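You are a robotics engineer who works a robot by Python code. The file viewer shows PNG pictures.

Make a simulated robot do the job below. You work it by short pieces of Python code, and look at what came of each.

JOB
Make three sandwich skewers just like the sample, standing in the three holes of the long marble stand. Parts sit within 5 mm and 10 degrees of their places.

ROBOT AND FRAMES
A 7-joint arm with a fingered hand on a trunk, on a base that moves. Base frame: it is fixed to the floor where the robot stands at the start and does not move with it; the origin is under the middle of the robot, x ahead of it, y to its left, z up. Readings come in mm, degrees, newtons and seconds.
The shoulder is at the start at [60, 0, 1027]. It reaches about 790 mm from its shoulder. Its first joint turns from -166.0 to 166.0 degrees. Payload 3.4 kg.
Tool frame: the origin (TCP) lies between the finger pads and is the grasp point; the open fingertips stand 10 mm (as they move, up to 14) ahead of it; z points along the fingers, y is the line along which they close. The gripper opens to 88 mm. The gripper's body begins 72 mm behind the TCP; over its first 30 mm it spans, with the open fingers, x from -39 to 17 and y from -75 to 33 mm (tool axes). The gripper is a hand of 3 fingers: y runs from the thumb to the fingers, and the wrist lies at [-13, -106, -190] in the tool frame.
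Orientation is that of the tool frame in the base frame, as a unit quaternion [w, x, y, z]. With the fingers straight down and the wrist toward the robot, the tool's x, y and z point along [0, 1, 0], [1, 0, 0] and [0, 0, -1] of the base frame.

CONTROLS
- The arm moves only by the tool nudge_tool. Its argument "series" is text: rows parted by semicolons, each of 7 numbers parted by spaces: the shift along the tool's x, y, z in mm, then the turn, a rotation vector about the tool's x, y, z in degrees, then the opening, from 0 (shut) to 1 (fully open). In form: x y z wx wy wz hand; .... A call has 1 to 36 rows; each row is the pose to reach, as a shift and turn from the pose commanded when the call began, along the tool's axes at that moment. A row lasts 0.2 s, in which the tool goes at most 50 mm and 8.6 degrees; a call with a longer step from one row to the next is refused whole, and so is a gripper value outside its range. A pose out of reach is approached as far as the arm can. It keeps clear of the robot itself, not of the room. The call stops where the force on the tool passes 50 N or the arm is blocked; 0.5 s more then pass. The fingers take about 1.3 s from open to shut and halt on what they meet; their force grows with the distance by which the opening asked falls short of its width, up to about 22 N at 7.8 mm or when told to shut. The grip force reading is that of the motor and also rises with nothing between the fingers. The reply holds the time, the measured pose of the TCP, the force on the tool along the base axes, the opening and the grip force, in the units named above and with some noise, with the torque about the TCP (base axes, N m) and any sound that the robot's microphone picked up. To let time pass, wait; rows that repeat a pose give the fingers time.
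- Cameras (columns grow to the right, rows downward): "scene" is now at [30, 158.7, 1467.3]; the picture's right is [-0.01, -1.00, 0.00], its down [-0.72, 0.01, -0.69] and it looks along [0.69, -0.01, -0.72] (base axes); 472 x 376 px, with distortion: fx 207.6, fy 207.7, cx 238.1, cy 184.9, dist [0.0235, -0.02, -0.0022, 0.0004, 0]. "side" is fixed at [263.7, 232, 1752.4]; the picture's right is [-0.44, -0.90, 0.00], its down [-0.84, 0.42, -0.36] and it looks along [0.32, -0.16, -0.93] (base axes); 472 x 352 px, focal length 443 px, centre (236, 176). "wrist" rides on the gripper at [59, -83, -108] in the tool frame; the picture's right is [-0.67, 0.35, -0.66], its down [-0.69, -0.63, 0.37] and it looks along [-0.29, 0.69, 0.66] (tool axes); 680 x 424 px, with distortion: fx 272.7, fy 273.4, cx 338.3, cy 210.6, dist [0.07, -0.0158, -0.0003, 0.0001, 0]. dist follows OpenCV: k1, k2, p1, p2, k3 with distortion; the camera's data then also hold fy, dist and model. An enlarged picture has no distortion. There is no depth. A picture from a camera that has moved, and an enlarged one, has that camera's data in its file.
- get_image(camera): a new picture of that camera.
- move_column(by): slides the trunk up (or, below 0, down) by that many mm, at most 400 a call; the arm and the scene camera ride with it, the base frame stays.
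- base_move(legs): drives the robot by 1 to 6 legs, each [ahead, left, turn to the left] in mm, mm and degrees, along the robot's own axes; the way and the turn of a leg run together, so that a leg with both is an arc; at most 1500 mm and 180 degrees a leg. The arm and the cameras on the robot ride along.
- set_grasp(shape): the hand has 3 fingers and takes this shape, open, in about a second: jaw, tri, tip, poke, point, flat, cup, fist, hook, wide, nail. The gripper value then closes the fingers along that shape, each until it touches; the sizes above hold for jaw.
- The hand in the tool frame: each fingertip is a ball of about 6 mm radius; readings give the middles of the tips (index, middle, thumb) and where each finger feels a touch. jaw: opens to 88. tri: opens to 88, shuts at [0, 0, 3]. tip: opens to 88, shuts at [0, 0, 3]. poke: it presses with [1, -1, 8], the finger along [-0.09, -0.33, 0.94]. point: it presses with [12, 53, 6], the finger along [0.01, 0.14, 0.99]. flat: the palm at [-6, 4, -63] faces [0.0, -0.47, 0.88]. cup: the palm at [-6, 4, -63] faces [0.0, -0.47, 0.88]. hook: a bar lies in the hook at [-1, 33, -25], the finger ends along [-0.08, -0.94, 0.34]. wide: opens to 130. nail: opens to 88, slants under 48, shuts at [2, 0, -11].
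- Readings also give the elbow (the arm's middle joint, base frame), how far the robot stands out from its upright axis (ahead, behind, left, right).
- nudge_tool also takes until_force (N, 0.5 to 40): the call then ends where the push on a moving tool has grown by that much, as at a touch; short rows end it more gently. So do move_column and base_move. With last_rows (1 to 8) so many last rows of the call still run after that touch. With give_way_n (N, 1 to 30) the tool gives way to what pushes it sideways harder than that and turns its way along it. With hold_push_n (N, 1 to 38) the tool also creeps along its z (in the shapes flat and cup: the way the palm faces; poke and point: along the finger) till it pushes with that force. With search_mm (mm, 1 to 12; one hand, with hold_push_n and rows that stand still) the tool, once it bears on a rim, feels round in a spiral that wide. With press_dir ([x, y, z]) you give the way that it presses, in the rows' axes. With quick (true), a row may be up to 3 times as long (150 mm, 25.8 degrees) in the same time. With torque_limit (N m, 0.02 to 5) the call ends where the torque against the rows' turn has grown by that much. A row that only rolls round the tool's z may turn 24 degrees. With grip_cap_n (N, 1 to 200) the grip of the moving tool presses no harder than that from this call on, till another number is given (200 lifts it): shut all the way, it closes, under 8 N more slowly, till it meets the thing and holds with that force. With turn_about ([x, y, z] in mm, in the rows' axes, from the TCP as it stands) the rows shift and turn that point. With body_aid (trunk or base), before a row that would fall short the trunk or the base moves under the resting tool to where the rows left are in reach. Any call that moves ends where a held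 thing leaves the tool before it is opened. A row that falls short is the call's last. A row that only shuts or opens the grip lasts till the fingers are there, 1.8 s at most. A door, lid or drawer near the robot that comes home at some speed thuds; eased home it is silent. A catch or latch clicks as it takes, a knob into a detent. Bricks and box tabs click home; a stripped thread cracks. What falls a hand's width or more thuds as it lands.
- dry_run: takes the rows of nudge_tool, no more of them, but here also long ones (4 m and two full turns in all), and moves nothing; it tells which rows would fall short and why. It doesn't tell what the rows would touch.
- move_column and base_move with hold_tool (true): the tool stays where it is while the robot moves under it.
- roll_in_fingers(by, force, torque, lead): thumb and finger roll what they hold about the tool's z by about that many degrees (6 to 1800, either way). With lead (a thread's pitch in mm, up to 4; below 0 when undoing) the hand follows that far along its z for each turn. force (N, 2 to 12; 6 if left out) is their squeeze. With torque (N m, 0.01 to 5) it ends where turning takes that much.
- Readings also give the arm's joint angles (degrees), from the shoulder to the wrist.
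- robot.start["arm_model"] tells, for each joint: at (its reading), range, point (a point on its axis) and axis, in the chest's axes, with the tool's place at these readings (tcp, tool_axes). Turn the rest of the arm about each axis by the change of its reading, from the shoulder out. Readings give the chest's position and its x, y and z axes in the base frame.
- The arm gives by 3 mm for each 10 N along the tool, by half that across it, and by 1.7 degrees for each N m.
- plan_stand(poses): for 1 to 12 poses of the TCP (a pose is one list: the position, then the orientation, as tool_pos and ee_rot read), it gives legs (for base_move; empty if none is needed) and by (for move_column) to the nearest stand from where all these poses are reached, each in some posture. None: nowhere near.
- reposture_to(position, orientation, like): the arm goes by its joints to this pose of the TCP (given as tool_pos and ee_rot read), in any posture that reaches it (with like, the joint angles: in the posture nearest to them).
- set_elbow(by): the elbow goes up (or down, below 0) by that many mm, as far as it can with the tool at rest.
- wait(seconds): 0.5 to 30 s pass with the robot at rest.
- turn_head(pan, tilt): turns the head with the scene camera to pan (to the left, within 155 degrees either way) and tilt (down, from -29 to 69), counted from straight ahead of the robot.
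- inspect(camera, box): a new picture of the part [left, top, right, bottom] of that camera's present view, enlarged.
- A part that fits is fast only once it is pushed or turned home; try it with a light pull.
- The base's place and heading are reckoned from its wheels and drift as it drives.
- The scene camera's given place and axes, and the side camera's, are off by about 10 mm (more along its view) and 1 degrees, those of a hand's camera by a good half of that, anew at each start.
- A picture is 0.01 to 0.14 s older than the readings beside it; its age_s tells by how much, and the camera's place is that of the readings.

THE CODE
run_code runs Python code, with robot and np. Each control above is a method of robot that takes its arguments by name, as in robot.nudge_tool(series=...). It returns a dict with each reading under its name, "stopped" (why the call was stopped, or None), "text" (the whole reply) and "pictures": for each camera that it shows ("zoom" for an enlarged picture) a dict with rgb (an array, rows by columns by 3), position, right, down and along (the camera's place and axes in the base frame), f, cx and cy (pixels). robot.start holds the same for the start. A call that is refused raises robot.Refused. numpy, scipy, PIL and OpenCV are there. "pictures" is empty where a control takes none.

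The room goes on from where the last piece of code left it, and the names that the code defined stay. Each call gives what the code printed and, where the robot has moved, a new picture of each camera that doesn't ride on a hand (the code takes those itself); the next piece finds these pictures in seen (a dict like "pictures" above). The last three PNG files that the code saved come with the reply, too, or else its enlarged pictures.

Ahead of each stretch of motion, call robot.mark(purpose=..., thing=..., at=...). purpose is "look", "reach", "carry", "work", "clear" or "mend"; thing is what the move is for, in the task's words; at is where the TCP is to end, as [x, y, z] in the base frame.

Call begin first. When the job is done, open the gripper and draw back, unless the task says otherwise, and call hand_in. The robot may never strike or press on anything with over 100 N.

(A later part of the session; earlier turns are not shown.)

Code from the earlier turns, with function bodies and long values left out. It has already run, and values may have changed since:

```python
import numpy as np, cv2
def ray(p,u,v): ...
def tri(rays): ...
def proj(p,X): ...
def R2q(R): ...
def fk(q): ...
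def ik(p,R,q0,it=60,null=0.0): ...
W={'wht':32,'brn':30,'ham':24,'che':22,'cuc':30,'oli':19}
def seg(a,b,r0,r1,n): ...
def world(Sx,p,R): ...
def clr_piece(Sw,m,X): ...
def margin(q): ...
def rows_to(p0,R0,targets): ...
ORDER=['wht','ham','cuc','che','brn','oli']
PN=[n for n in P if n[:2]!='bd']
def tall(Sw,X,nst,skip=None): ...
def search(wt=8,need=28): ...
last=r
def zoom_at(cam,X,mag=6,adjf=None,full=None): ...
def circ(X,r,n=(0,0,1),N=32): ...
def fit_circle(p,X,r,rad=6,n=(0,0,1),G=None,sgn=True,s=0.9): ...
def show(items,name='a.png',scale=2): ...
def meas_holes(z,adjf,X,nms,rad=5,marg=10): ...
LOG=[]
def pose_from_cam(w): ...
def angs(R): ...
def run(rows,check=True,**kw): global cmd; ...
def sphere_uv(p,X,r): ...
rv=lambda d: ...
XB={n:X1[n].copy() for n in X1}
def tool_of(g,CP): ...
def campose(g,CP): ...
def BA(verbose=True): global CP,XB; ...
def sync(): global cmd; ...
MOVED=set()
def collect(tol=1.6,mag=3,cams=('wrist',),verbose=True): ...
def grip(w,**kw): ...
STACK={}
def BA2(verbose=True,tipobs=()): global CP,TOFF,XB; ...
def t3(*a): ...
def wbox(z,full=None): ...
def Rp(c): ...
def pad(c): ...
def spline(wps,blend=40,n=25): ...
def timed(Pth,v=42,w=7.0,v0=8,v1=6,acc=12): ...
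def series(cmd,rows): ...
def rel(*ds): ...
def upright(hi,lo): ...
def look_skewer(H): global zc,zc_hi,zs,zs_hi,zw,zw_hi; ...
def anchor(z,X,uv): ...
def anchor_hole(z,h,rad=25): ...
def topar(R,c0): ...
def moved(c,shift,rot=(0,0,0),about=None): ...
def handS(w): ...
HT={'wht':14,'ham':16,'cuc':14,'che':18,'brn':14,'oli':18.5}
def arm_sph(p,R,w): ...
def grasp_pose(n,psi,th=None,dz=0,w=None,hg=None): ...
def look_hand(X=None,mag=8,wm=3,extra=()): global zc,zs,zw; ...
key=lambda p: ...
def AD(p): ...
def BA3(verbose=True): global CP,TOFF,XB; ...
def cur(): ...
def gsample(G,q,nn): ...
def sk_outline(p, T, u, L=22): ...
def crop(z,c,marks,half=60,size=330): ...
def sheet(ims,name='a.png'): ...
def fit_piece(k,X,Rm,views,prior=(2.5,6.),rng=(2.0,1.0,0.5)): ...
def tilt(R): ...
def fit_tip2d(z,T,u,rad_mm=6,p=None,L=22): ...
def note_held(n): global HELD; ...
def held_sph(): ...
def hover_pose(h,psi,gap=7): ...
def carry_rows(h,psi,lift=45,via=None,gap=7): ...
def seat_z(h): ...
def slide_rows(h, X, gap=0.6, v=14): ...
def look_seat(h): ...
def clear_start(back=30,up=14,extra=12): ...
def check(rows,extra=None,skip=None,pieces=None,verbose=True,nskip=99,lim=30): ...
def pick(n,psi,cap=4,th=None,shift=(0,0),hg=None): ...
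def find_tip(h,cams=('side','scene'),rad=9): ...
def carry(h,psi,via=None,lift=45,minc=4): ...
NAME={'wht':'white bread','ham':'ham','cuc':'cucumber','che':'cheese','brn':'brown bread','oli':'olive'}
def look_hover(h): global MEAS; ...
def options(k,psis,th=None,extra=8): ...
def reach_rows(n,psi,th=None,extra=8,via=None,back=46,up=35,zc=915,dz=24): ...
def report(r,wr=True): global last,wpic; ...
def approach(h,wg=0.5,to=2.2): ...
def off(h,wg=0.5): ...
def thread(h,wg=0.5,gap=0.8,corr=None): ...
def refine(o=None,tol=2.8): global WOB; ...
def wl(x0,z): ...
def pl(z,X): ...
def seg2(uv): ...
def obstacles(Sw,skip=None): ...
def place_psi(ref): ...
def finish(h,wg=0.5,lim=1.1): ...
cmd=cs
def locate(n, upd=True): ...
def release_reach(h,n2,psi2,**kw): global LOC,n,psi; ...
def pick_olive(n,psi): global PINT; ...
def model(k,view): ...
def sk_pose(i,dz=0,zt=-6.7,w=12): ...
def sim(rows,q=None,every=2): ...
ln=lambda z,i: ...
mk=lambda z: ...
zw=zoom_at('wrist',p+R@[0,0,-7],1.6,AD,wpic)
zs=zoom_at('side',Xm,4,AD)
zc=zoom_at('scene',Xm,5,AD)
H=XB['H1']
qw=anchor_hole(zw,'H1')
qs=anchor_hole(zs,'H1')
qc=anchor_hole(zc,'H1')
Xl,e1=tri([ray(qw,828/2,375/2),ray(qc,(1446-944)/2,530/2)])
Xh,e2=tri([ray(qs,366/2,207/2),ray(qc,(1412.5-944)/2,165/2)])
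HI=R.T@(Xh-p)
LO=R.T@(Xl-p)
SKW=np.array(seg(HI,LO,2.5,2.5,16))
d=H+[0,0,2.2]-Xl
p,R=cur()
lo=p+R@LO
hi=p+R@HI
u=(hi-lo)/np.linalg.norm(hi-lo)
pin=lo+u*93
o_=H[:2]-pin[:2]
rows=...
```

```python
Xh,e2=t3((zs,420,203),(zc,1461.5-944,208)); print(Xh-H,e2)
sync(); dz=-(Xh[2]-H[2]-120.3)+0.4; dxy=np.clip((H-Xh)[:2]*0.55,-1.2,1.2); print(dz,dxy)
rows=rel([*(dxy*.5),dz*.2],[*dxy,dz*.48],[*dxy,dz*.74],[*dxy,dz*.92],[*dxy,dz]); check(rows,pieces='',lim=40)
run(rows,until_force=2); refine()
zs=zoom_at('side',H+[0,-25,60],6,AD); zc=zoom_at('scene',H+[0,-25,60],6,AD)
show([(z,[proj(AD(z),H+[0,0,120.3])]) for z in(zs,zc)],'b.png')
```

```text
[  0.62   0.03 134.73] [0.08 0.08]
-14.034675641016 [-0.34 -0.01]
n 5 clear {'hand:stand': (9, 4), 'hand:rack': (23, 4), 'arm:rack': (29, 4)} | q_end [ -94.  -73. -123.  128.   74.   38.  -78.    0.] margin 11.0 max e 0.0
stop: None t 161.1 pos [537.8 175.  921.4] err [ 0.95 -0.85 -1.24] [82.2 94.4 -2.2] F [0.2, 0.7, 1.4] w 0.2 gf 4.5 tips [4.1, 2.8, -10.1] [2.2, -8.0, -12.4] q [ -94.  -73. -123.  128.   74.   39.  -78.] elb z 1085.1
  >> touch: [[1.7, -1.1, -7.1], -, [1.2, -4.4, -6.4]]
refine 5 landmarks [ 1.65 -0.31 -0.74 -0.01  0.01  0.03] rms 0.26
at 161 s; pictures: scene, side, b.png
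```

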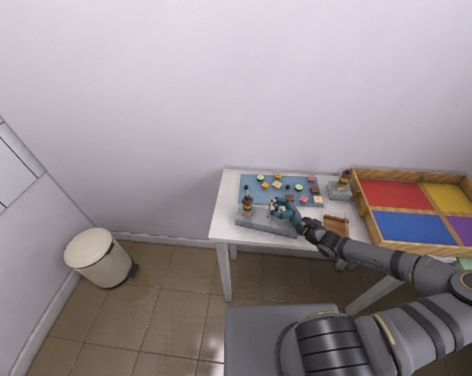

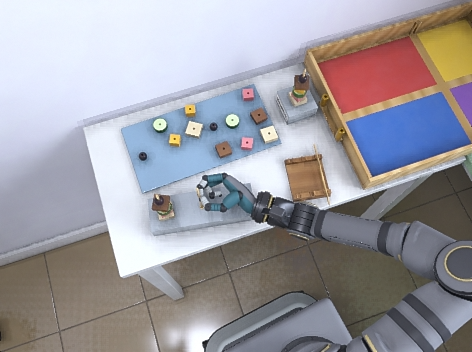

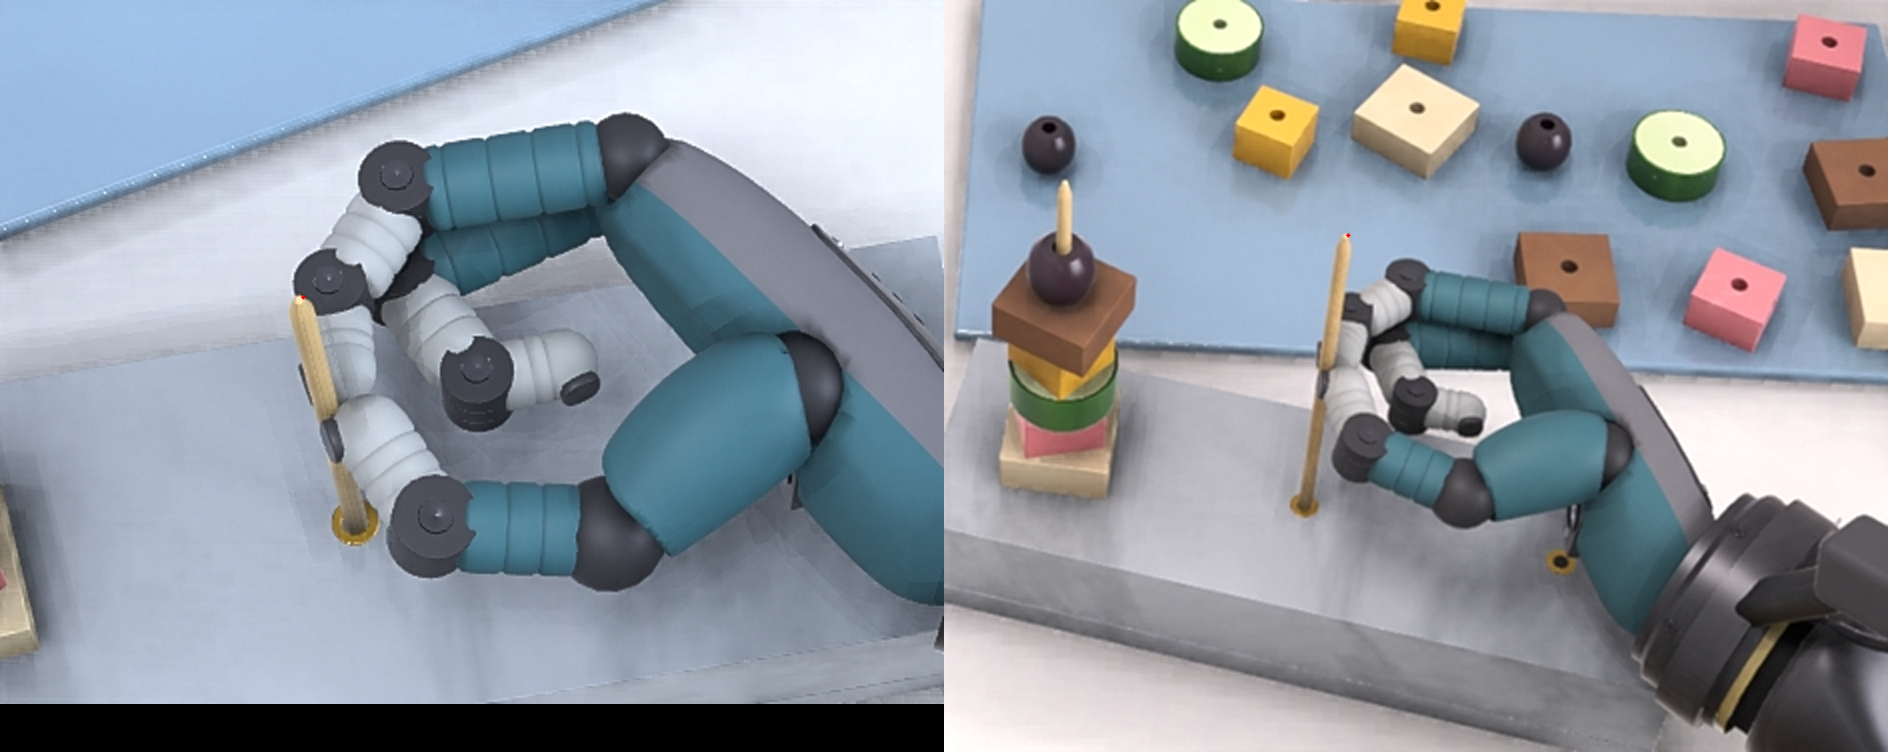

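```python
STACK['H1']=860
options('wht',[48,-42,83,-7],extra=8)
sync(); c=cmd.copy(); c[5]=88; a=c.copy(); a[:3]+=-Rp(c)[:,2]*44+[0,0,9]; a[5]=70
e=grasp_pose('wht1',48.1,dz=24,w=W['wht']+8)
b1=pad([575,95,945,72,62,50,0]); b2=e.copy(); b2[:3]+=[-22,-4,48]; b2[3]=51; b2[4]=24
rows=timed(spline([c,a,b1,b2,e],blend=[18,50,35]),v=40,w=7.5)
sh=last['shape']; last['shape']='tip'; cmd[5]=88; check(rows,pieces='wht1',skip='H1',nskip=2,lim=45); last['shape']=sh; cmd[5]=0
print(robot.dry_run(series=series(cmd,rows))['text'])
```

```text
wht1 48: pc 5 che1 tall 28 wall 66 | -42: pc 5 oli2 tall 3 wall 19 REACH | 83: pc 0 che1 tall 74 wall 56 | -7: pc -2 oli2 tall 19 wall 67
wht2 48: pc 10 brn2 tall 7 wall 133 | -42: pc 11 ham1 tall 34 wall 86 | 83: pc 1 brn2 tall 19 wall 122 | -7: pc 5 ham1 tall 13 wall 133
n 16 clear {'hand:stand': (10, 0), 'hand:rack': (22, 0), 'hand:H1own': (21, 0), 'hand:pieces': (14, 15), 'arm:rack': (29, 0), 'hand:H1': (32, 2)} | q_end [-154.  -42. -147.   94.   98.  -27.  -70.    0.] margin 0.0 max e 101.0
every row is in reach
fingertips at the last pose, as now bent (base frame): [[718.0, 102.0, 872.0], [699.0, 88.0, 903.0], [708.0, 108.0, 874.0]]
at 161 s; pictures: scene, side
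```

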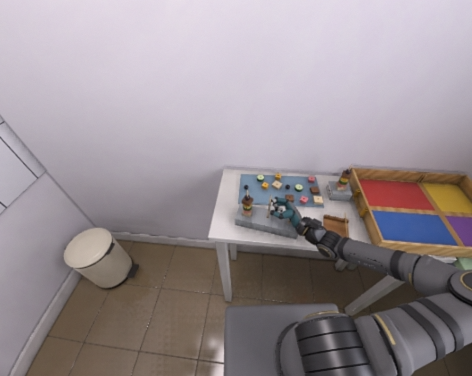

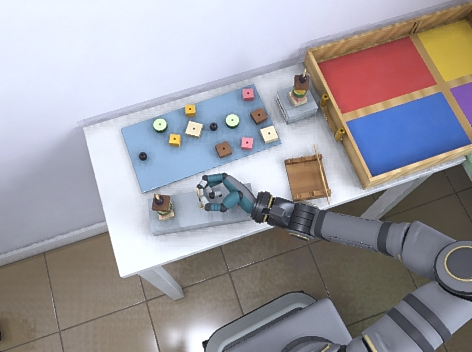

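```python
def sim(rows,q=None,every=2,null=0.0,prev=None):
    q=np.array(last['joint angles'],float) if q is None else q; ch=np.array(last['chest position']); prev=cmd if prev is None else prev
    for i,r in enumerate(rows):
        for t in (.25,.5,.75,1):
            x=prev+(r-prev)*t; q,er=ik(x[:3]-ch,Rp(x),q,it=16,null=null)
        prev=r
        if i%every==0 or i==len(rows)-1: print(i,np.round(r),np.round(q),round(er,1),np.round(fk(q)[2][3]+ch),np.round(fk(q)[2][5]+ch))
    return q
sim(rows,every=1); print(); q_=sim(rows,every=2,null=0.01)
for i,(c_,r,p_,R_) in enumerate(LOG[13:53]): print(i+13,np.round(c_[:5]),np.round(r['joint angles']),np.round(r['elbow']),round(r['chest position'][2]))
```

```text
0 [536. 167. 923.  82.  94.  84.   2.] [ -93.  -72. -123.  128.   73.   40.  -76.] 0.0 [ 188. -127. 1089.] [405.  -5. 900.]
1 [533. 147. 926.  82.  94.  76.   2.] [ -92.  -69. -124.  126.   70.   43.  -72.] 0.0 [ 181. -125. 1101.] [402. -25. 903.]
2 [539. 127. 930.  80.  89.  67.   2.] [ -90.  -64. -123.  126.   69.   41.  -70.] 0.0 [ 174. -118. 1124.] [402. -42. 925.]
3 [548. 118. 934.  78.  82.  62.   1.] [ -89.  -59. -119.  127.   71.   37.  -71.] 0.0 [ 170. -109. 1146.] [405. -45. 951.]
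4 [558. 110. 938.  76.  75.  58.   1.] [ -88.  -54. -116.  127.   73.   32.  -71.] 0.0 [ 167.  -97. 1166.] [410. -45. 976.]
5 [569. 104. 939.  74.  68.  54.   1.] [ -88.  -50. -113.  127.   76.   26.  -72.] 0.0 [ 168.  -86. 1183.] [416. -39. 999.]
6 [583. 100. 939.  71.  61.  51.   0.] [ -89.  -47. -110.  127.   80.   19.  -74.] 0.0 [ 173.  -75. 1195.] [ 426.  -28. 1019.]
7 [599.  97. 937.  68.  55.  49.   0.] [ -91.  -46. -107.  125.   86.    9.  -79.] 0.0 [ 180.  -71. 1199.] [ 440.  -13. 1036.]
8 [618.  97. 932.  64.  48.  46.   0.] [ -99.  -38. -112.  123.  108.    7.  -95.] 0.0 [ 203.  -38. 1225.] [ 457.    7. 1049.]
9 [638.  98. 926.  61.  42.  45.   0.] [-116.  -28. -126.  120.  122.    7.  -99.] 0.0 [ 230.    9. 1247.] [ 479.   30. 1059.]
10 [657.  98. 920.  57.  36.  43.   0.] [-136.  -24. -144.  115.  132.    2. -102.] 0.0 [ 252.   49. 1254.] [ 503.   53. 1067.]
11 [677.  99. 913.  54.  30.  42.   0.] [-146.  -26. -147.  109.  105.   -8.  -73.] 15.7 [ 272.   59. 1247.] [ 530.   83. 1073.]
12 [694. 101. 899.  51.  25.  40.   0.] [-149.  -32. -147.  102.  104.  -18.  -74.] 0.0 [ 293.   56. 1232.] [ 555.   97. 1067.]
13 [707. 102. 881.  49.  22.  40.   0.] [-152.  -37. -147.   97.  101.  -24.  -72.] 0.0 [ 312.   55. 1216.] [ 573.  109. 1053.]
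14 [713. 103. 868.  48.  21.  40.   0.] [-153.  -40. -147.   95.   99.  -26.  -70.] 0.0 [ 323.   54. 1206.] [ 582.  115. 1041.]
15 [716. 104. 862.  48.  20.  40.   0.] [-154.  -42. -147.   94.   98.  -27.  -70.] 0.0 [ 328.   54. 1201.] [ 586.  117. 1036.]

0 [536. 167. 923.  82.  94.  84.   2.] [ -94.  -71. -124.  128.   73.   40.  -76.] 0.0 [ 190. -126. 1092.] [405.  -5. 900.]
2 [539. 127. 930.  80.  89.  67.   2.] [ -91.  -63. -123.  126.   70.   42.  -70.] 0.0 [ 176. -117. 1127.] [402. -42. 925.]
4 [558. 110. 938.  76.  75.  58.   1.] [ -88.  -54. -117.  127.   74.   32.  -72.] 0.0 [ 168.  -96. 1168.] [410. -45. 976.]
6 [583. 100. 939.  71.  61.  51.   0.] [ -89.  -47. -110.  127.   79.   18.  -74.] 0.0 [ 172.  -77. 1194.] [ 426.  -28. 1019.]
8 [618.  97. 932.  64.  48.  46.   0.] [ -99.  -37. -112.  123.  108.    7.  -95.] 0.0 [ 203.  -38. 1225.] [ 457.    7. 1049.]
10 [657.  98. 920.  57.  36.  43.   0.] [-137.  -24. -144.  115.  131.    3. -101.] 0.0 [ 252.   49. 1254.] [ 503.   53. 1067.]
12 [694. 101. 899.  51.  25.  40.   0.] [-144.  -34. -140.  102.   99.  -21.  -72.] 0.0 [ 293.   42. 1227.] [ 555.   97. 1067.]
14 [713. 103. 868.  48.  21.  40.   0.] [-143.  -47. -132.   95.   89.  -35.  -69.] 0.0 [ 323.   19. 1188.] [ 582.  115. 1041.]
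15 [716. 104. 862.  48.  20.  40.   0.] [-141.  -50. -128.   94.   85.  -38.  -69.] 0.0 [ 328.   10. 1176.] [ 586.  117. 1036.]
13 [555. 248. 921.  95.  92.] [ 25.  42.  12. 120. 102.  75. -67.] [ 326.   48. 1199.] 1026
14 [555. 248. 921.  95.  92.] [ 25.  42.  12. 120. 102.  75. -67.] [ 326.   48. 1199.] 1026
15 [651. 119. 861.  70.  20.] [ 11.  27.   5. 111.  78.   6. -56.] [ 292.  102. 1244.] 1026
16 [651. 120. 838.  70.  20.] [  8.  31.   2. 111. 108.   7. -86.] [ 306.  104. 1234.] 1026
17 [651. 120. 838.  70.  20.] [  8.  31.   2. 111. 108.   7. -86.] [ 306.  104. 1234.] 1026
18 [560. 243. 999.  78.  20.] [-34.  -5. -21. 123.  -4.  21.  34.] [ 159.  120. 1289.] 1027
19 [560. 242. 975.  78.  20.] [-34.  -3. -22. 125.  -2.  16.  31.] [ 168.  127. 1290.] 1027
20 [556. 239. 872.  78.  20.] [ 19.  13.  31. 132.  43.  -7. -17.] [ 234.  115. 1273.] 1026
21 [557. 238. 871.  78.  20.] [ 19.  13.  31. 132.  43.  -7. -17.] [ 234.  115. 1273.] 1026
22 [653. 243. 862.  -8.  20.] [-45.  53. -28.  72. -20.  68. 139.] [ 320.  275. 1160.] 1027
23 [653. 242. 838.  -8.  20.] [-45.  56. -28.  72. -19.  65. 141.] [ 322.  280. 1148.] 1027
24 [558. 236. 999.  96.  20.] [-22.  -2. -18. 119.  36.  29. -22.] [ 172.  127. 1289.] 1027
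25 [557. 241. 887.  96.  20.] [-16.  12. -12. 127.  83.  19. -70.] [ 232.  145. 1274.] 1027
26 [556. 241. 887.  96.  20.] [-16.  12. -12. 127.  83.  19. -70.] [ 232.  145. 1274.] 1027
27 [756. 235. 862. 106.  20.] [-10.  58. -17.  59.  61.  43. -43.] [ 379.  156. 1136.] 1027
28 [756. 235. 837. 106.  20.] [ -8.  60. -15.  60.  62.  41. -46.] [ 385.  152. 1131.] 1027
29 [559. 240. 998.  96.  20.] [-30.  -2. -26. 120.  36.  29. -22.] [ 170.  125. 1284.] 1027
30 [559. 240. 993.  96.  20.] [-30.  -1. -26. 120.  38.  28. -24.] [ 177.  128. 1290.] 1027
31 [556. 239. 901.  96.  20.] [-24.  11. -21. 127.  79.  21. -65.] [ 222.  149. 1278.] 1027
32 [557. 239. 900.  96.  20.] [-24.  11. -21. 127.  79.  21. -65.] [ 224.  150. 1277.] 1027
33 [749.  -3. 863.  62.  18.] [ -5.  53. -34.  74.  67.  30. -25.] [ 372.  127. 1159.] 1027
34 [749.  -3. 839.  62.  18.] [ -4.  56. -33.  74.  71.  28. -29.] [ 376.  128. 1152.] 1026
35 [ 556.  240. 1001.   41.   18.] [-105.   51. -103.  118.   37.   43.   48.] [ 126.  322. 1200.] 1025
36 [557. 240. 996.  41.  18.] [-105.   51. -102.  118.   38.   42.   47.] [ 126.  325. 1198.] 1025
37 [555. 241. 918.  41.  18.] [-101.   52.  -90.  124.   45.   30.   47.] [ 143.  335. 1186.] 1026
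38 [556. 241. 919.  41.  18.] [-101.   52.  -90.  124.   45.   30.   47.] [ 143.  335. 1186.] 1026
39 [656. 188. 862.  91.  28.] [-22.  38. -34. 104.  95.  41. -68.] [ 320.  180. 1214.] 1026
40 [649. 161. 858.  90.  28.] [-20.  39. -36. 105.  96.  44. -71.] [ 325.  171. 1214.] 1026
41 [648. 163. 838.  90.  28.] [-19.  41. -34. 106. 100.  43. -75.] [ 330.  173. 1207.] 1026
42 [554. 238. 999.  57.  28.] [-52. -11. -32. 130. -53.  24. 103.] [ 147.  101. 1288.] 1026
43 [555. 239. 935.  57.  28.] [-46.  -0. -29. 134. -81.  13. 135.] [ 174.  135. 1286.] 1026
44 [554. 240. 935.  57.  28.] [-46.  -0. -29. 134. -81.  13. 135.] [ 174.  135. 1286.] 1026
45 [718. 192. 862.  97.  18.] [-142.  -59. -125.   82.  -45.   26.   20.] [ 347.    8. 1145.] 1027
46 [718. 192. 838.  97.  18.] [-144.  -61. -127.   82.  -46.   23.   21.] [ 352.    8. 1136.] 1027
47 [718. 192. 838.  97.  18.] [-144.  -61. -127.   82.  -46.   23.   21.] [ 352.    9. 1135.] 1027
48 [555. 239. 998.  97.  18.] [-95. -24. -79. 120. -24.  27.  26.] [ 188.   31. 1268.] 1026
49 [555. 240. 994.  97.  18.] [-97. -24. -81. 120. -24.  26.  26.] [ 192.   31. 1269.] 1026
50 [555. 240. 948.  97.  18.] [-107.  -22.  -93.  124.  -25.   17.   26.] [ 206.   37. 1268.] 1026
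51 [554. 241. 948.  97.  18.] [-107.  -22.  -93.  124.  -25.   17.   26.] [ 206.   37. 1268.] 1026
52 [561. 189. 964.  97.  18.] [-96. -30. -88. 122. -27.  24.  18.] [ 192.    2. 1252.] 1026
at 161 s; pictures: none, as the robot has not moved
```

```python
robot.mark(purpose='clear',thing='skewer',at=[float(v) for v in a[:3]])
r=robot.set_grasp(shape='tip'); cmd[5]=88; report(r); sync()
c=cmd.copy(); a=c.copy(); a[:3]+=-Rp(c)[:,2]*44+[0,0,9]; a[5]=70
rows=timed(spline([c,a,b1,b2,e],blend=[18,50,35]),v=38,w=7.0)
ims=find_tip('H1'); sheet(ims,'b.png')
robot.mark(purpose='reach',thing=NAME['wht'],at=[float(v) for v in e[:3]-[0,0,24]])
run(rows,grip_cap_n=4); n='wht1'; psi=48.1; LOC=locate(n)
```

```text
stop: None t 162.0 pos [537.9 174.9 921.2] err [ 0.52 -1.28 -0.58] [82.2 94.3 -2.1] F [-0.1, -0.2, 0.0] w 76.8 gf 0.1 tips [0.9, 46.1, 2.7] [1.0, -47.5, 2.8] q [ -94.  -73. -123.  128.   74.   39.  -78.] elb z 1085.1
tip H1 [  1.53   3.58 120.3 ] agree True {'side': ([1.6, 3.59], 4.5), 'scene': ([1.4, 3.56], 4.9)}
stop: None t 169.1 pos [661.9  98.2 919.5] err [-54.1   -5.77  57.86] [56.8 34.2  0. ] F [0.0, 0.8, 0.5] w 42.1 gf 0.0 tips [-0.1, 26.3, 2.7] [-0.6, -27.7, 3.3] q [-140.  -24. -147.  113.  132.    1. -101.] elb z 1255.4
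  >> out of reach, approached as far as the arm can: row 13 (row 13: joint 3 at its end (1 is at the shoulder); short by 19.0 mm and 6.0 degrees)
refine 8 landmarks [-0.11  0.07 -0.35 -0.02  0.02 -0.02] rms 0.29
target wht1 seen at [-0.06  0.03] score 10.4 (array([-0.8, -0.2]), -41.3) inl 0.98
at 169 s; pictures: scene, side, b.png, a.png
```

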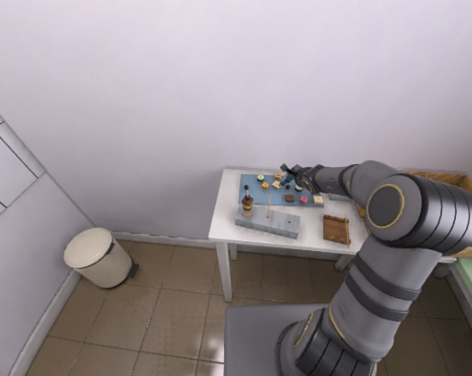

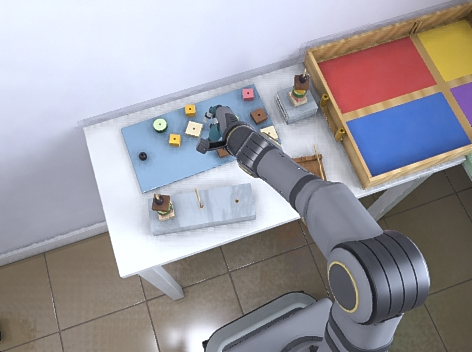

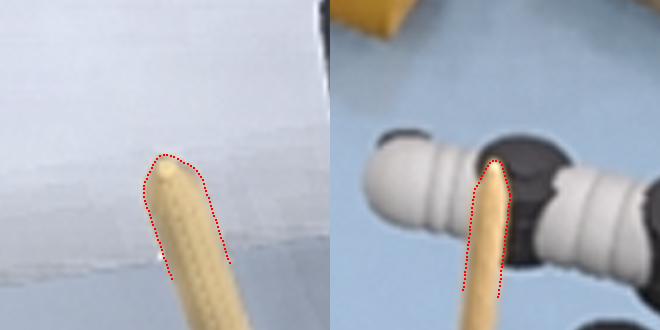

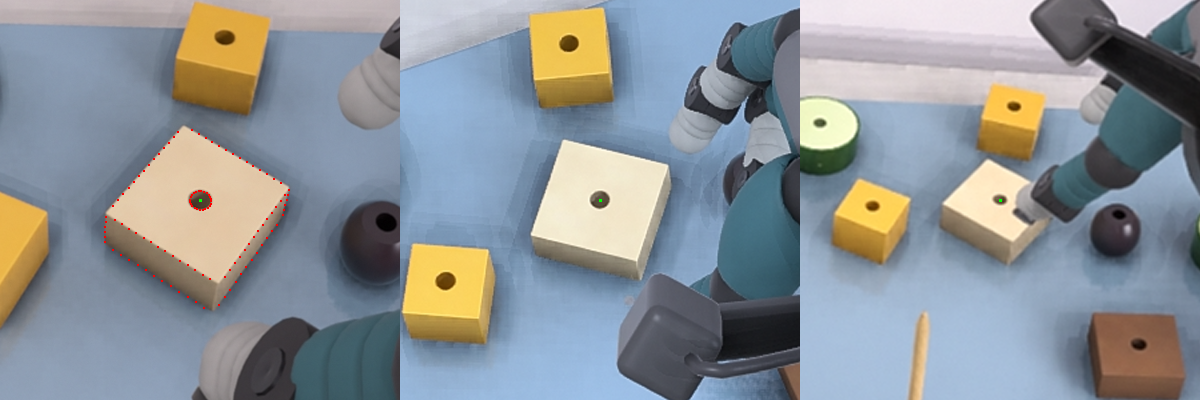

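```python
p,R=cur(); cmd=np.r_[p,0,0,42.,0]; cmd[3],cmd[4],cmd[6]=topar(R,np.array([0,0,0,57,34,0,0])); print(cmd)
CH=np.array(last['chest position'])
def cyc(n,psi,h,ref,th=None,prev=None):
    k=n[:3]; g=grasp_pose(n,psi,th=th); pre=grasp_pose(n,psi,th=th,dz=24); out=[]
    if prev is not None:
        a=prev.copy(); ps=np.radians(prev[3]); a[:3]+=[-40*np.cos(ps),-40*np.sin(ps),38]
        d=pre[:2]-a[:2]; L=np.linalg.norm(d); b=pre.copy(); b[:2]-=d/L*25; b[2]=max(915,(a[2]+pre[2])/2); b[3]=a[3]+(psi-a[3])*.9
        out+=list(timed(spline([prev,a,b,pre],blend=[22,35])))
    out+=[g]; hv=g.copy(); hv[3]=ref; hv[:3]=XB[h]+[0,0,138]; d=hv[:2]-g[:2]; L=np.linalg.norm(d); b=hv.copy(); b[:2]-=d/L*55; b[2]+=14; b[3]=psi+(ref-psi)*.85
    out+=list(timed(spline([g,g+pad([0,0,45]),b,hv+pad([0,0,14]),hv],blend=[28,50,12]))); hs=len(out)-1
    s=hv.copy(); s[2]=XB[h][2]+sum(HT[x] for x in ORDER[:ORDER.index(k)])+11; out+=list(timed(spline([hv,s]),v=15))
    return np.array(out),s
def simseq(q,start,seq,null=0.0,first=True):
    prev=start; seat=None if first else start
    for n,psi,h,ref,th in seq:
        rows,s=cyc(n,psi,h,ref,th,seat); me=0; mg=999; mv=0; info=''
        g=grasp_pose(n,psi,th=th)
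        for r in rows:
            q0=q.copy()
            for t in(.33,.66,1):
                x=prev+(r-prev)*t; q,er=ik(x[:3]-CH,Rp(x),q,it=14,null=null)
            me=max(me,er); mg=min(mg,margin(q).min()); mv=max(mv,np.abs(q-q0).max()); prev=r
            if np.allclose(r,g): info=np.round(q).astype(int),np.round(fk(q)[2][3]+CH).astype(int)
        print(n,psi,'pick',*info,'seat',np.round(q).astype(int),'e %.0f margin %.0f maxstep %.0f'%(me,mg,mv)); seat=s
    return q
SEQ2=[('wht1',48,'H1',78.5,20),('ham2',-20,'H1',96,20),('cuc1',70,'H1',96,20),('che0',59,'H1',41,18),('brn2',92,'H1',57,10),('oli0',100,'H1',97,18)]
pre=grasp_pose('wht1',48.1,dz=24,w=40)
for q0 in([-141,-50,-128,94,85,-38,-69],[0,35,0,94,-90,10,110],[0,35,0,94,90,-10,-70],[-20,38,-25,94,20,20,20],[25,40,35,94,95,-25,-70]):
    q,er=ik(pre[:3]-CH,Rp(pre),q0,it=100); print('START',np.round(q),round(er,1)); simseq(q,pre,SEQ2,null=0.005)
```

```text
[662.76  98.43 918.73  56.81  34.36  42.     0.08]
START [-141.  -50. -128.   94.   85.  -38.  -69.] 0.0
wht1 48 pick [-142  -54 -130   94   80  -38  -65] [ 336    8 1163] seat [-101  -37  -98  139   70  -22  -71] e 0 margin 8 maxstep 12
ham2 -20 pick [-159  -79 -128   37   86  -84  -48] [ 397   58 1057] seat [ -95  -64  -90  133   93  -33 -124] e 0 margin 5 maxstep 14
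cuc1 70 pick [-143  -72 -114   77   84  -38 -103] [ 365   -1 1094] seat [ -94  -62  -87  132   98  -34 -126] e 0 margin 12 maxstep 10
che0 59 pick [-138  -62 -117   94   75  -44  -76] [ 342  -11 1135] seat [-110  -30  -86  135   91  -55  -45] e 0 margin 12 maxstep 12
brn2 92 pick [-110  -84  -97   79  103  -46 -172] [ 267 -107 1050] seat [-102  -31  -80  132   98  -51  -72] e 2 margin 0 maxstep 17
oli0 100 pick [-139  -76 -106   84   99  -36 -141] [ 358  -18 1081] seat [ -92  -61  -78  129  107  -41 -132] e 0 margin 8 maxstep 12
START [  7.  37.   8.  94. -62.  17. 101.] 0.0
wht1 48 pick [  3  40   3  94 -67  14 108] [ 339  115 1203] seat [  37    8   36  139  132    8 -116] e 0 margin 8 maxstep 42
ham2 -20 pick [-12  80 -57  37  16  66 111] [ 404  150 1053] seat [-39  13 -49 133  87  33 -81] e 0 margin 8 maxstep 45
cuc1 70 pick [-29  59 -45  77  81  28 -24] [ 362  218 1139] seat [-101  -19 -105  132   37   12  -44] e 0 margin 15 maxstep 16
che0 59 pick [-157  -45 -147   95  -87   24  107] [ 339   63 1192] seat [-105   23  -93  135  -17   16   87] e 11 margin 0 maxstep 39
brn2 92 pick [-120  -61 -127   79  -31   29  -12] [ 287  -68 1135] seat [-106   26 -100  132   18   19   34] e 0 margin 8 maxstep 19
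oli0 100 pick [-13  46 -14  84  68  29 -54] [ 352  163 1183] seat [-26  -2 -33 129  53  28 -51] e 0 margin 13 maxstep 46
START [  7.  37.   8.  94. 118. -17. -79.] 0.0
wht1 48 pick [  3  40   3  94 113 -14 -71] [ 339  114 1203] seat [  49   10   48  139  144    6 -129] e 0 margin 0 maxstep 39
ham2 -20 pick [ 14  73  27  37 110 -77 -49] [ 399   77 1072] seat [  83   41   83  133  116  -14 -136] e 0 margin 8 maxstep 26
cuc1 70 pick [  30   62   50   77   99  -28 -103] [ 366   28 1129] seat [  86   53   91  132  105  -27 -129] e 0 margin 15 maxstep 12
che0 59 pick [ 38  56  56  94  79 -38 -74] [ 341    7 1155] seat [ 73  14  93 135 102 -41 -47] e 0 margin 12 maxstep 14
brn2 92 pick [  70   84   83   79  102  -47 -172] [ 267 -107 1049] seat [ 75  37 100 132  94 -57 -71] e 3 margin 0 maxstep 17
oli0 100 pick [  42   78   77   84   95  -38 -140] [ 358  -22 1071] seat [  86   67  103  129  102  -47 -130] e 0 margin 13 maxstep 12
START [-23.  41. -31.  94.  25.  11.  31.] 0.0
wht1 48 pick [-21  44 -28  94  26   7  31] [ 339  181 1193] seat [-51  11 -55 139 112  18 -87] e 0 margin 8 maxstep 24
ham2 -20 pick [-15  90 -87  37  49  71 102] [ 404  160 1023] seat [-109  -19 -114  133   51   11  -59] e 0 margin 8 maxstep 16
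cuc1 70 pick [-160  -55 -147   77  -61   20   69] [ 366   62 1153] seat [-94 -37 -94 132 -48  14  32] e 9 margin 0 maxstep 31
che0 59 pick [-157  -45 -146   95  -87   24  107] [ 339   63 1192] seat [-105   23  -93  135  -16   16   87] e 0 margin 1 maxstep 20
brn2 92 pick [-120  -61 -127   79  -31   29  -12] [ 287  -68 1134] seat [-106   26 -100  132   18   19   34] e 0 margin 8 maxstep 19
oli0 100 pick [-13  46 -14  84  68  29 -54] [ 352  163 1183] seat [-26  -2 -33 129  53  28 -51] e 0 margin 13 maxstep 46
START [ 26.  42.  33.  94.  97. -28. -70.] 0.0
wht1 48 pick [ 24  45  31  94  92 -26 -63] [ 337   55 1191] seat [  44    9   43  139  138    7 -122] e 0 margin 8 maxstep 22
ham2 -20 pick [ 18  76  40  37  98 -80 -48] [ 398   67 1065] seat [  85   55   87  133   99  -26 -125] e 0 margin 8 maxstep 32
cuc1 70 pick [  35   69   61   77   89  -35 -102] [ 365    7 1106] seat [  86   62   93  132   98  -34 -126] e 0 margin 15 maxstep 10
che0 59 pick [ 42  62  64  94  74 -44 -76] [ 342  -12 1134] seat [ 70  30  94 135  91 -55 -45] e 0 margin 12 maxstep 12
brn2 92 pick [  70   85   84   79  102  -47 -172] [ 267 -107 1046] seat [ 75  38 100 132  93 -57 -71] e 1 margin 0 maxstep 17
oli0 100 pick [  42   79   77   84   95  -38 -140] [ 358  -22 1070] seat [  86   68  103  129  102  -47 -130] e 0 margin 13 maxstep 12
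at 169 s; pictures: none, as the robot has not moved
```

```python
q=np.array(last['joint angles'],float); t0,R0_,_,_=fk(q); prevn=None
for i in range(60):
    t,Rc,pts,ax=fk(q); J=np.vstack([np.cross(ax,t-pts).T,200*ax.T]); nv=np.linalg.svd(J)[2][-1]
    if prevn is None: nv*=np.sign(nv[2])
    elif nv@prevn<0: nv=-nv
    prevn=nv; q,er=ik(t0,R0_,q+nv*4,it=10)
    if i%4==0: print(np.round(q),np.round(fk(q)[2][3]+CH),round(er,1))
rows=timed(spline([cmd,b2,pre],blend=35),v=30,w=5)
print(robot.dry_run(series=series(cmd,rows))['text']); _=sim(rows,every=1,null=0.01)
```

```text
[-140.  -24. -147.  113.  135.    1. -104.] [ 257.   54. 1253.] 0.0
[-139.  -24. -146.  113.  146.    1. -116.] [ 257.   52. 1253.] 0.0
[-139.  -24. -145.  113.  157.    1. -127.] [ 257.   51. 1252.] 0.0
[-138.  -24. -145.  113.  169.    1. -138.] [ 257.   51. 1252.] 0.0
[-138.  -24. -145.  113.  180.    1. -150.] [ 257.   50. 1252.] 0.0
[-138.  -24. -144.  113.  191.    1. -161.] [ 257.   49. 1252.] 0.0
[-138.  -24. -145.  113.  170.    1. -140.] [ 257.   51. 1252.] 0.0
[-139.  -24. -145.  113.  167.    1. -137.] [ 257.   51. 1252.] 0.0
[-139.  -24. -145.  113.  164.    1. -134.] [ 257.   51. 1252.] 0.0
[-139.  -24. -145.  113.  164.    1. -134.] [ 257.   51. 1252.] 0.2
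[-138.  -24. -145.  113.  172.    1. -142.] [ 257.   50. 1252.] 0.0
[-138.  -24. -145.  113.  170.    1. -140.] [ 257.   51. 1252.] 0.0
[-139.  -24. -145.  113.  167.    1. -137.] [ 257.   51. 1252.] 0.0
[-139.  -24. -145.  113.  164.    1. -134.] [ 257.   51. 1252.] 0.0
[-139.  -24. -145.  113.  164.    1. -134.] [ 257.   51. 1252.] 0.2
would fall short: row 2 (row 2: joint 3, 5 at its end (1 is at the shoulder); short by 10.0 mm and 4.0 degrees; another posture of the arm reaches the last pose; with body_aid the robot looks for a place from which the rows are in reach)
fingertips at the last pose, as now bent (base frame): [[735.0, 87.0, 859.0], [699.0, 91.0, 896.0], [695.0, 124.0, 859.0]]
0 [666.  99. 918.  56.  33.  42.   0.] [-145.  -23. -147.  112.  134.    0. -101.] 40.1 [ 261.   65. 1254.] [ 516.   86. 1075.]
1 [674.  99. 915.  55.  31.  41.   0.] [-144.  -26. -147.  110.  104.   -6.  -73.] 1.7 [ 268.   57. 1248.] [ 526.   73. 1072.]
2 [686. 100. 908.  53.  27.  41.   0.] [-141.  -31. -140.  105.  100.  -16.  -72.] 0.0 [ 280.   42. 1236.] [ 543.   87. 1072.]
3 [699. 101. 894.  50.  23.  40.   0.] [-141.  -38. -135.  100.   96.  -26.  -71.] 0.0 [ 299.   30. 1217.] [ 562.  101. 1064.]
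4 [708. 103. 878.  49.  21.  40.   0.] [-141.  -44. -132.   97.   91.  -33.  -70.] 0.0 [ 315.   20. 1197.] [ 575.  111. 1050.]
5 [714. 104. 867.  48.  20.  40.   0.] [-141.  -49. -129.   95.   86.  -37.  -69.] 0.0 [ 324.   11. 1182.] [ 582.  115. 1040.]
6 [716. 104. 862.  48.  20.  40.   0.] [-139.  -52. -126.   94.   84.  -40.  -69.] 0.0 [ 328.    4. 1171.] [ 586.  117. 1036.]
at 169 s; pictures: scene, side
```

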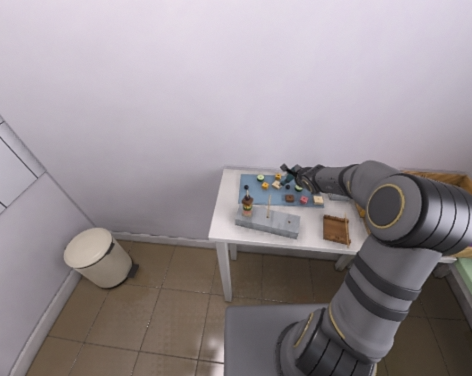

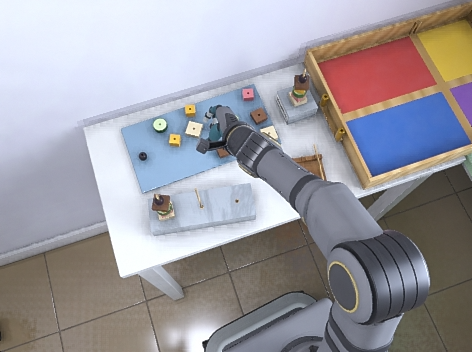

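```python
tgt=grasp_pose('wht1',48.7,dz=34,w=42); q0=np.array(last['joint angles'],float)
q1,er=ik(tgt[:3]-CH,Rp(tgt),[-140,-46,-130,96,88,-34,-70],it=60); print(np.round(q1),er,tgt)
for t in np.linspace(0,1,9):
    tt,Rr,pts,_=fk(q0+(q1-q0)*t); Sw=world(handS(42),tt+CH,Rr); c_=obstacles(Sw); print(round(t,2),np.round(tt+CH),np.round(topar(Rr,tgt)),'H1',round(c_['H1']),'H0',round(c_['H0']),'pc',round(min(clr_piece(Sw,m,XB) for m in PN if m not in MOVED)))
```

```text
[-142.  -48. -130.   94.   89.  -36.  -72.] 0.000550114751925964 [716.01 103.98 871.64  48.7   20.    42.     0.  ]
0.0 [662.  97. 918.] [57. 34.  0.] H1 64 H0 101 pc 67
0.12 [665. 105. 906.] [61. 32.  4.] H1 59 H0 92 pc 56
0.25 [668. 110. 896.] [64. 30.  7.] H1 58 H0 84 pc 45
0.38 [673. 114. 887.] [66. 28. 10.] H1 60 H0 79 pc 36
0.5 [679. 115. 880.] [66. 26. 11.] H1 58 H0 77 pc 29
0.62 [686. 115. 875.] [65. 24. 11.] H1 54 H0 78 pc 24
0.75 [695. 113. 872.] [62. 22.  9.] H1 51 H0 82 pc 21
0.88 [705. 109. 871.] [56. 21.  5.] H1 49 H0 89 pc 21
1.0 [716. 104. 872.] [49. 20.  0.] H1 48 H0 93 pc 21
at 169 s; pictures: none, as the robot has not moved
```

```python
r=robot.reposture_to(position=[float(v) for v in tgt[:3]],orientation=[float(v) for v in R2q(Rp(tgt))],like=[float(v) for v in q1])
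cmd=tgt.copy(); report(r); psi=48.7; LOC=locate(n)
```

```text
stop: None t 170.8 pos [716.5 103.8 872.2] err [ 0.49 -0.18  0.56] [48.7 19.9  0. ] F [-0.5, -0.8, 0.1] w 42.1 gf 0.1 tips [-0.1, 26.3, 2.7] [-0.6, -27.7, 3.3] q [-139.  -50. -126.   93.   87.  -38.  -72.] elb z 1178.3
refine 4 landmarks [ 0.71  0.36 -0.52  0.04  0.01  0.05] rms 0.48
target wht1 seen at [0.01 0.04] score 8.8 (array([0.5, 1.8]), -42.2) inl 0.86
at 171 s; pictures: scene, side, a.png
```

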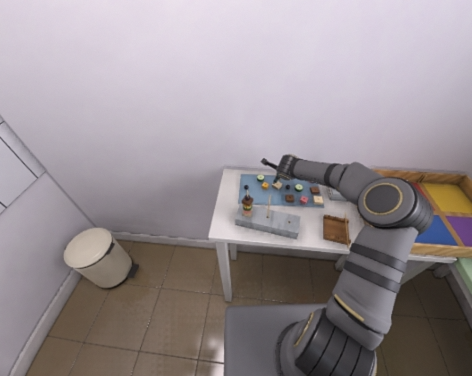

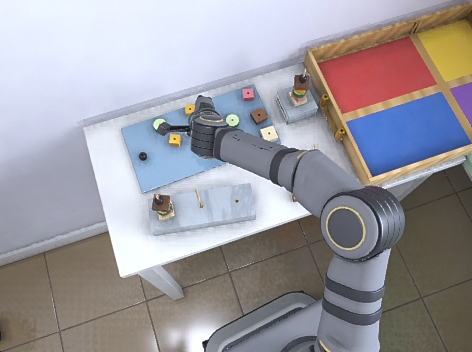

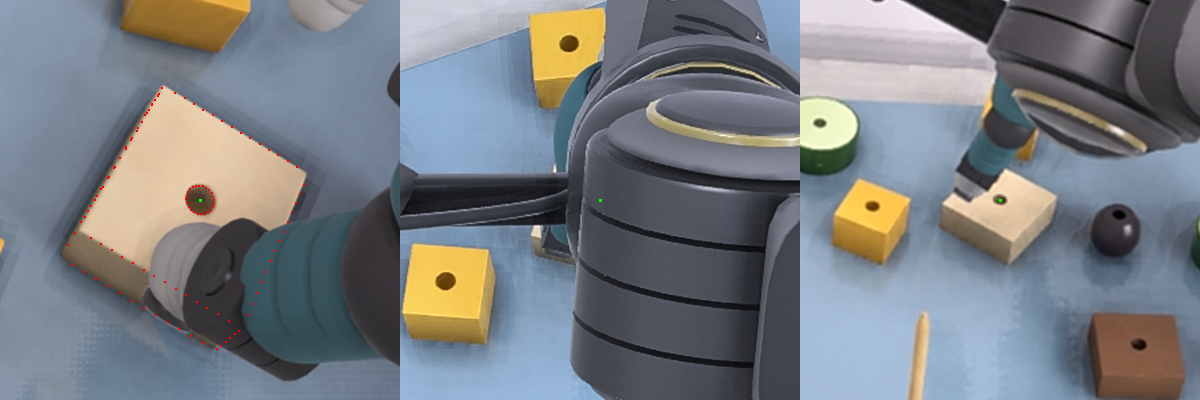

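```python
cmd[5]=41; psi=48.3
im=pick(n,psi); ims=find_tip('H1'); sheet([im]+ims,'b.png'); print(place_psi(78.5))
assert last['width']>24
carry('H1',place_psi(78.5))
```

```text
descend [ -1.83   0.78 -34.59  -0.4    0.  ]
stop: None t 173.5 pos [715.3 103.1 836.6] err [-0.7  -0.88 -1.04] [48.2 19.9  0.1] F [-0.1, -0.3, 0.4] w 26.9 gf 4.5 tips [1.0, 19.3, 3.1] [0.7, -21.6, 3.2] q [-137.  -58. -123.   94.   76.  -42.  -67.] elb z 1150.6
  >> touch: [[0.0, 15.9, 2.3], -, [0.0, -16.1, 3.5]]
refine 3 landmarks [ 0.74 -0.49  0.45  0.05 -0.02  0.11] rms 0.54
held [ 1.4  -0.95 -2.26] moved by [-0.58  0.12] score 7.1
tip H1 [  1.42   3.55 120.3 ] agree True {'side': ([1.56, 3.58], 4.8), 'scene': ([1.16, 3.49], 4.8)}
78.6
n 12 clear {'hand:H1': (22, 8), 'hand:pieces': (8, 0), 'held:H1': (22, 8), 'held:pieces': (15, 1), 'hand:H1own': (17, 11), 'held:H1own': (5, 11)} | q_end [ -85.  -47.  -67.  130.  111.  -42. -109.    0.] margin 17.0 max e 0.0
stop: None t 176.4 pos [533.7 172.7 998.6] err [-1.66  0.38 -0.4 ] [78.6 19.9  0.2] F [0.0, -0.1, 0.0] w 26.4 gf 4.0 tips [1.0, 19.3, 3.1] [0.7, -21.6, 3.2] q [ -85.  -48.  -66.  130.  110.  -43. -109.] elb z 1211.4
  >> touch: [[0.3, 15.7, 3.1], -, [0.4, -15.8, 3.3]]
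refine 7 landmarks [ 0.81 -2.16 -0.35 -0.02 -0.03  0.03] rms 0.37
bottom hole - tip: wrist [-1.7   0.28  6.84] 9.3 fixed [-1.55  0.44  6.84] 0.93 | top pred [-1.6   0.09 20.84] tilt (array([ 0.2, -0. ]), -10.7) inl 0.85
at 176 s; pictures: scene, side, b.png, a.png
```

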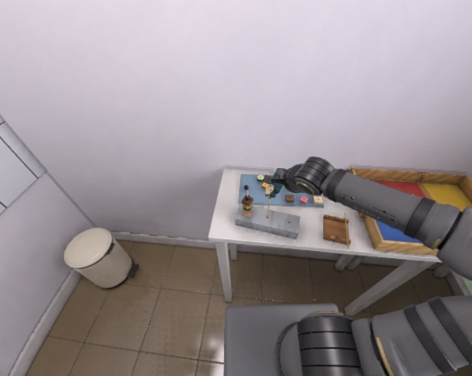

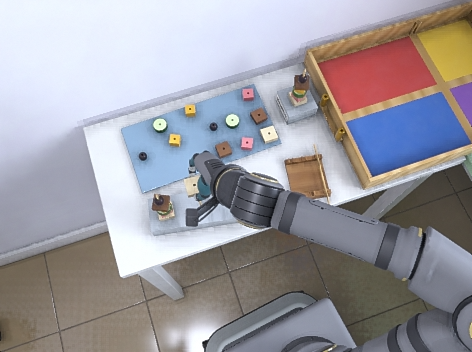

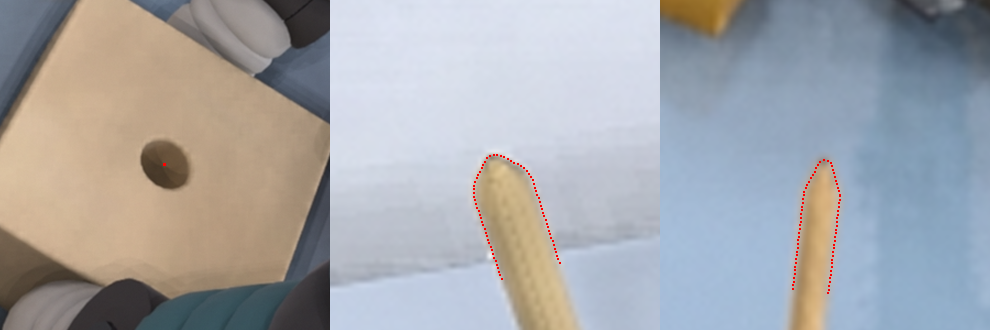

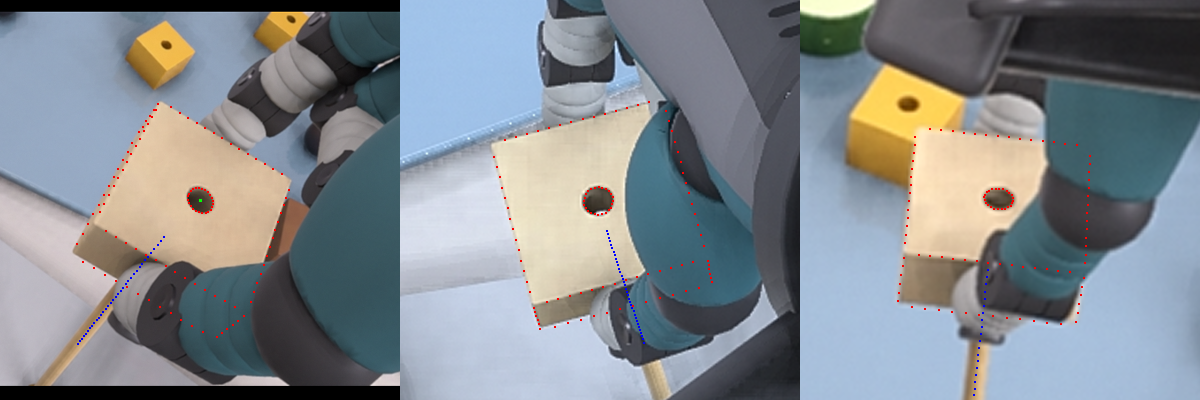

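```python
ok=finish('H1',0.5); print(ok)
```

```text
stop: None t 177.4 pos [535.  170.5 993.7] err [-0.4  -1.54 -0.51] [78.5 20.   0.3] F [-0.7, 0.4, -0.5] w 26.4 gf 4.5 tips [1.0, 19.3, 3.1] [0.7, -21.6, 3.2] q [ -86.  -48.  -68.  130.  109.  -42. -108.] elb z 1209.8
  >> touch: [[0.4, 15.6, 3.3], -, [-0.1, -16.1, 3.4]]
refine 7 landmarks [-0.53 -1.38 -0.57 -0.03 -0.    0.02] rms 0.3
bottom hole - tip: wrist [ 0.23 -0.6   2.51] 9.3 fixed [ 0.43 -0.36  2.51] 0.95 | top pred [ 0.35 -0.81 16.51] tilt (array([ 0.3, -0.1]), -10.7) inl 0.84
off 0.5811196654233596
n 15 clear {'hand:stand': (3, 14), 'hand:H1own': (11, 10)} | q_end [-99. -43. -96. 138.  71. -26. -75.   0.] margin 9.0 max e 0.0
stop: None t 180.8 pos [533.6 168.  872.6] err [-0.37 -0.43  0.09] [78.6 19.9  0.4] F [-0.5, -0.1, 0.5] w 26.3 gf 4.3 tips [1.0, 19.3, 3.1] [0.7, -21.6, 3.2] q [-99. -42. -96. 138.  70. -25. -74.] elb z 1218.8
  >> touch: [[0.1, 15.9, 2.5], -, [-0.1, -15.9, 3.0]]
top - seat [-0.23 -0.4   1.12]
True
at 181 s; pictures: scene, side, b.png, a.png
```

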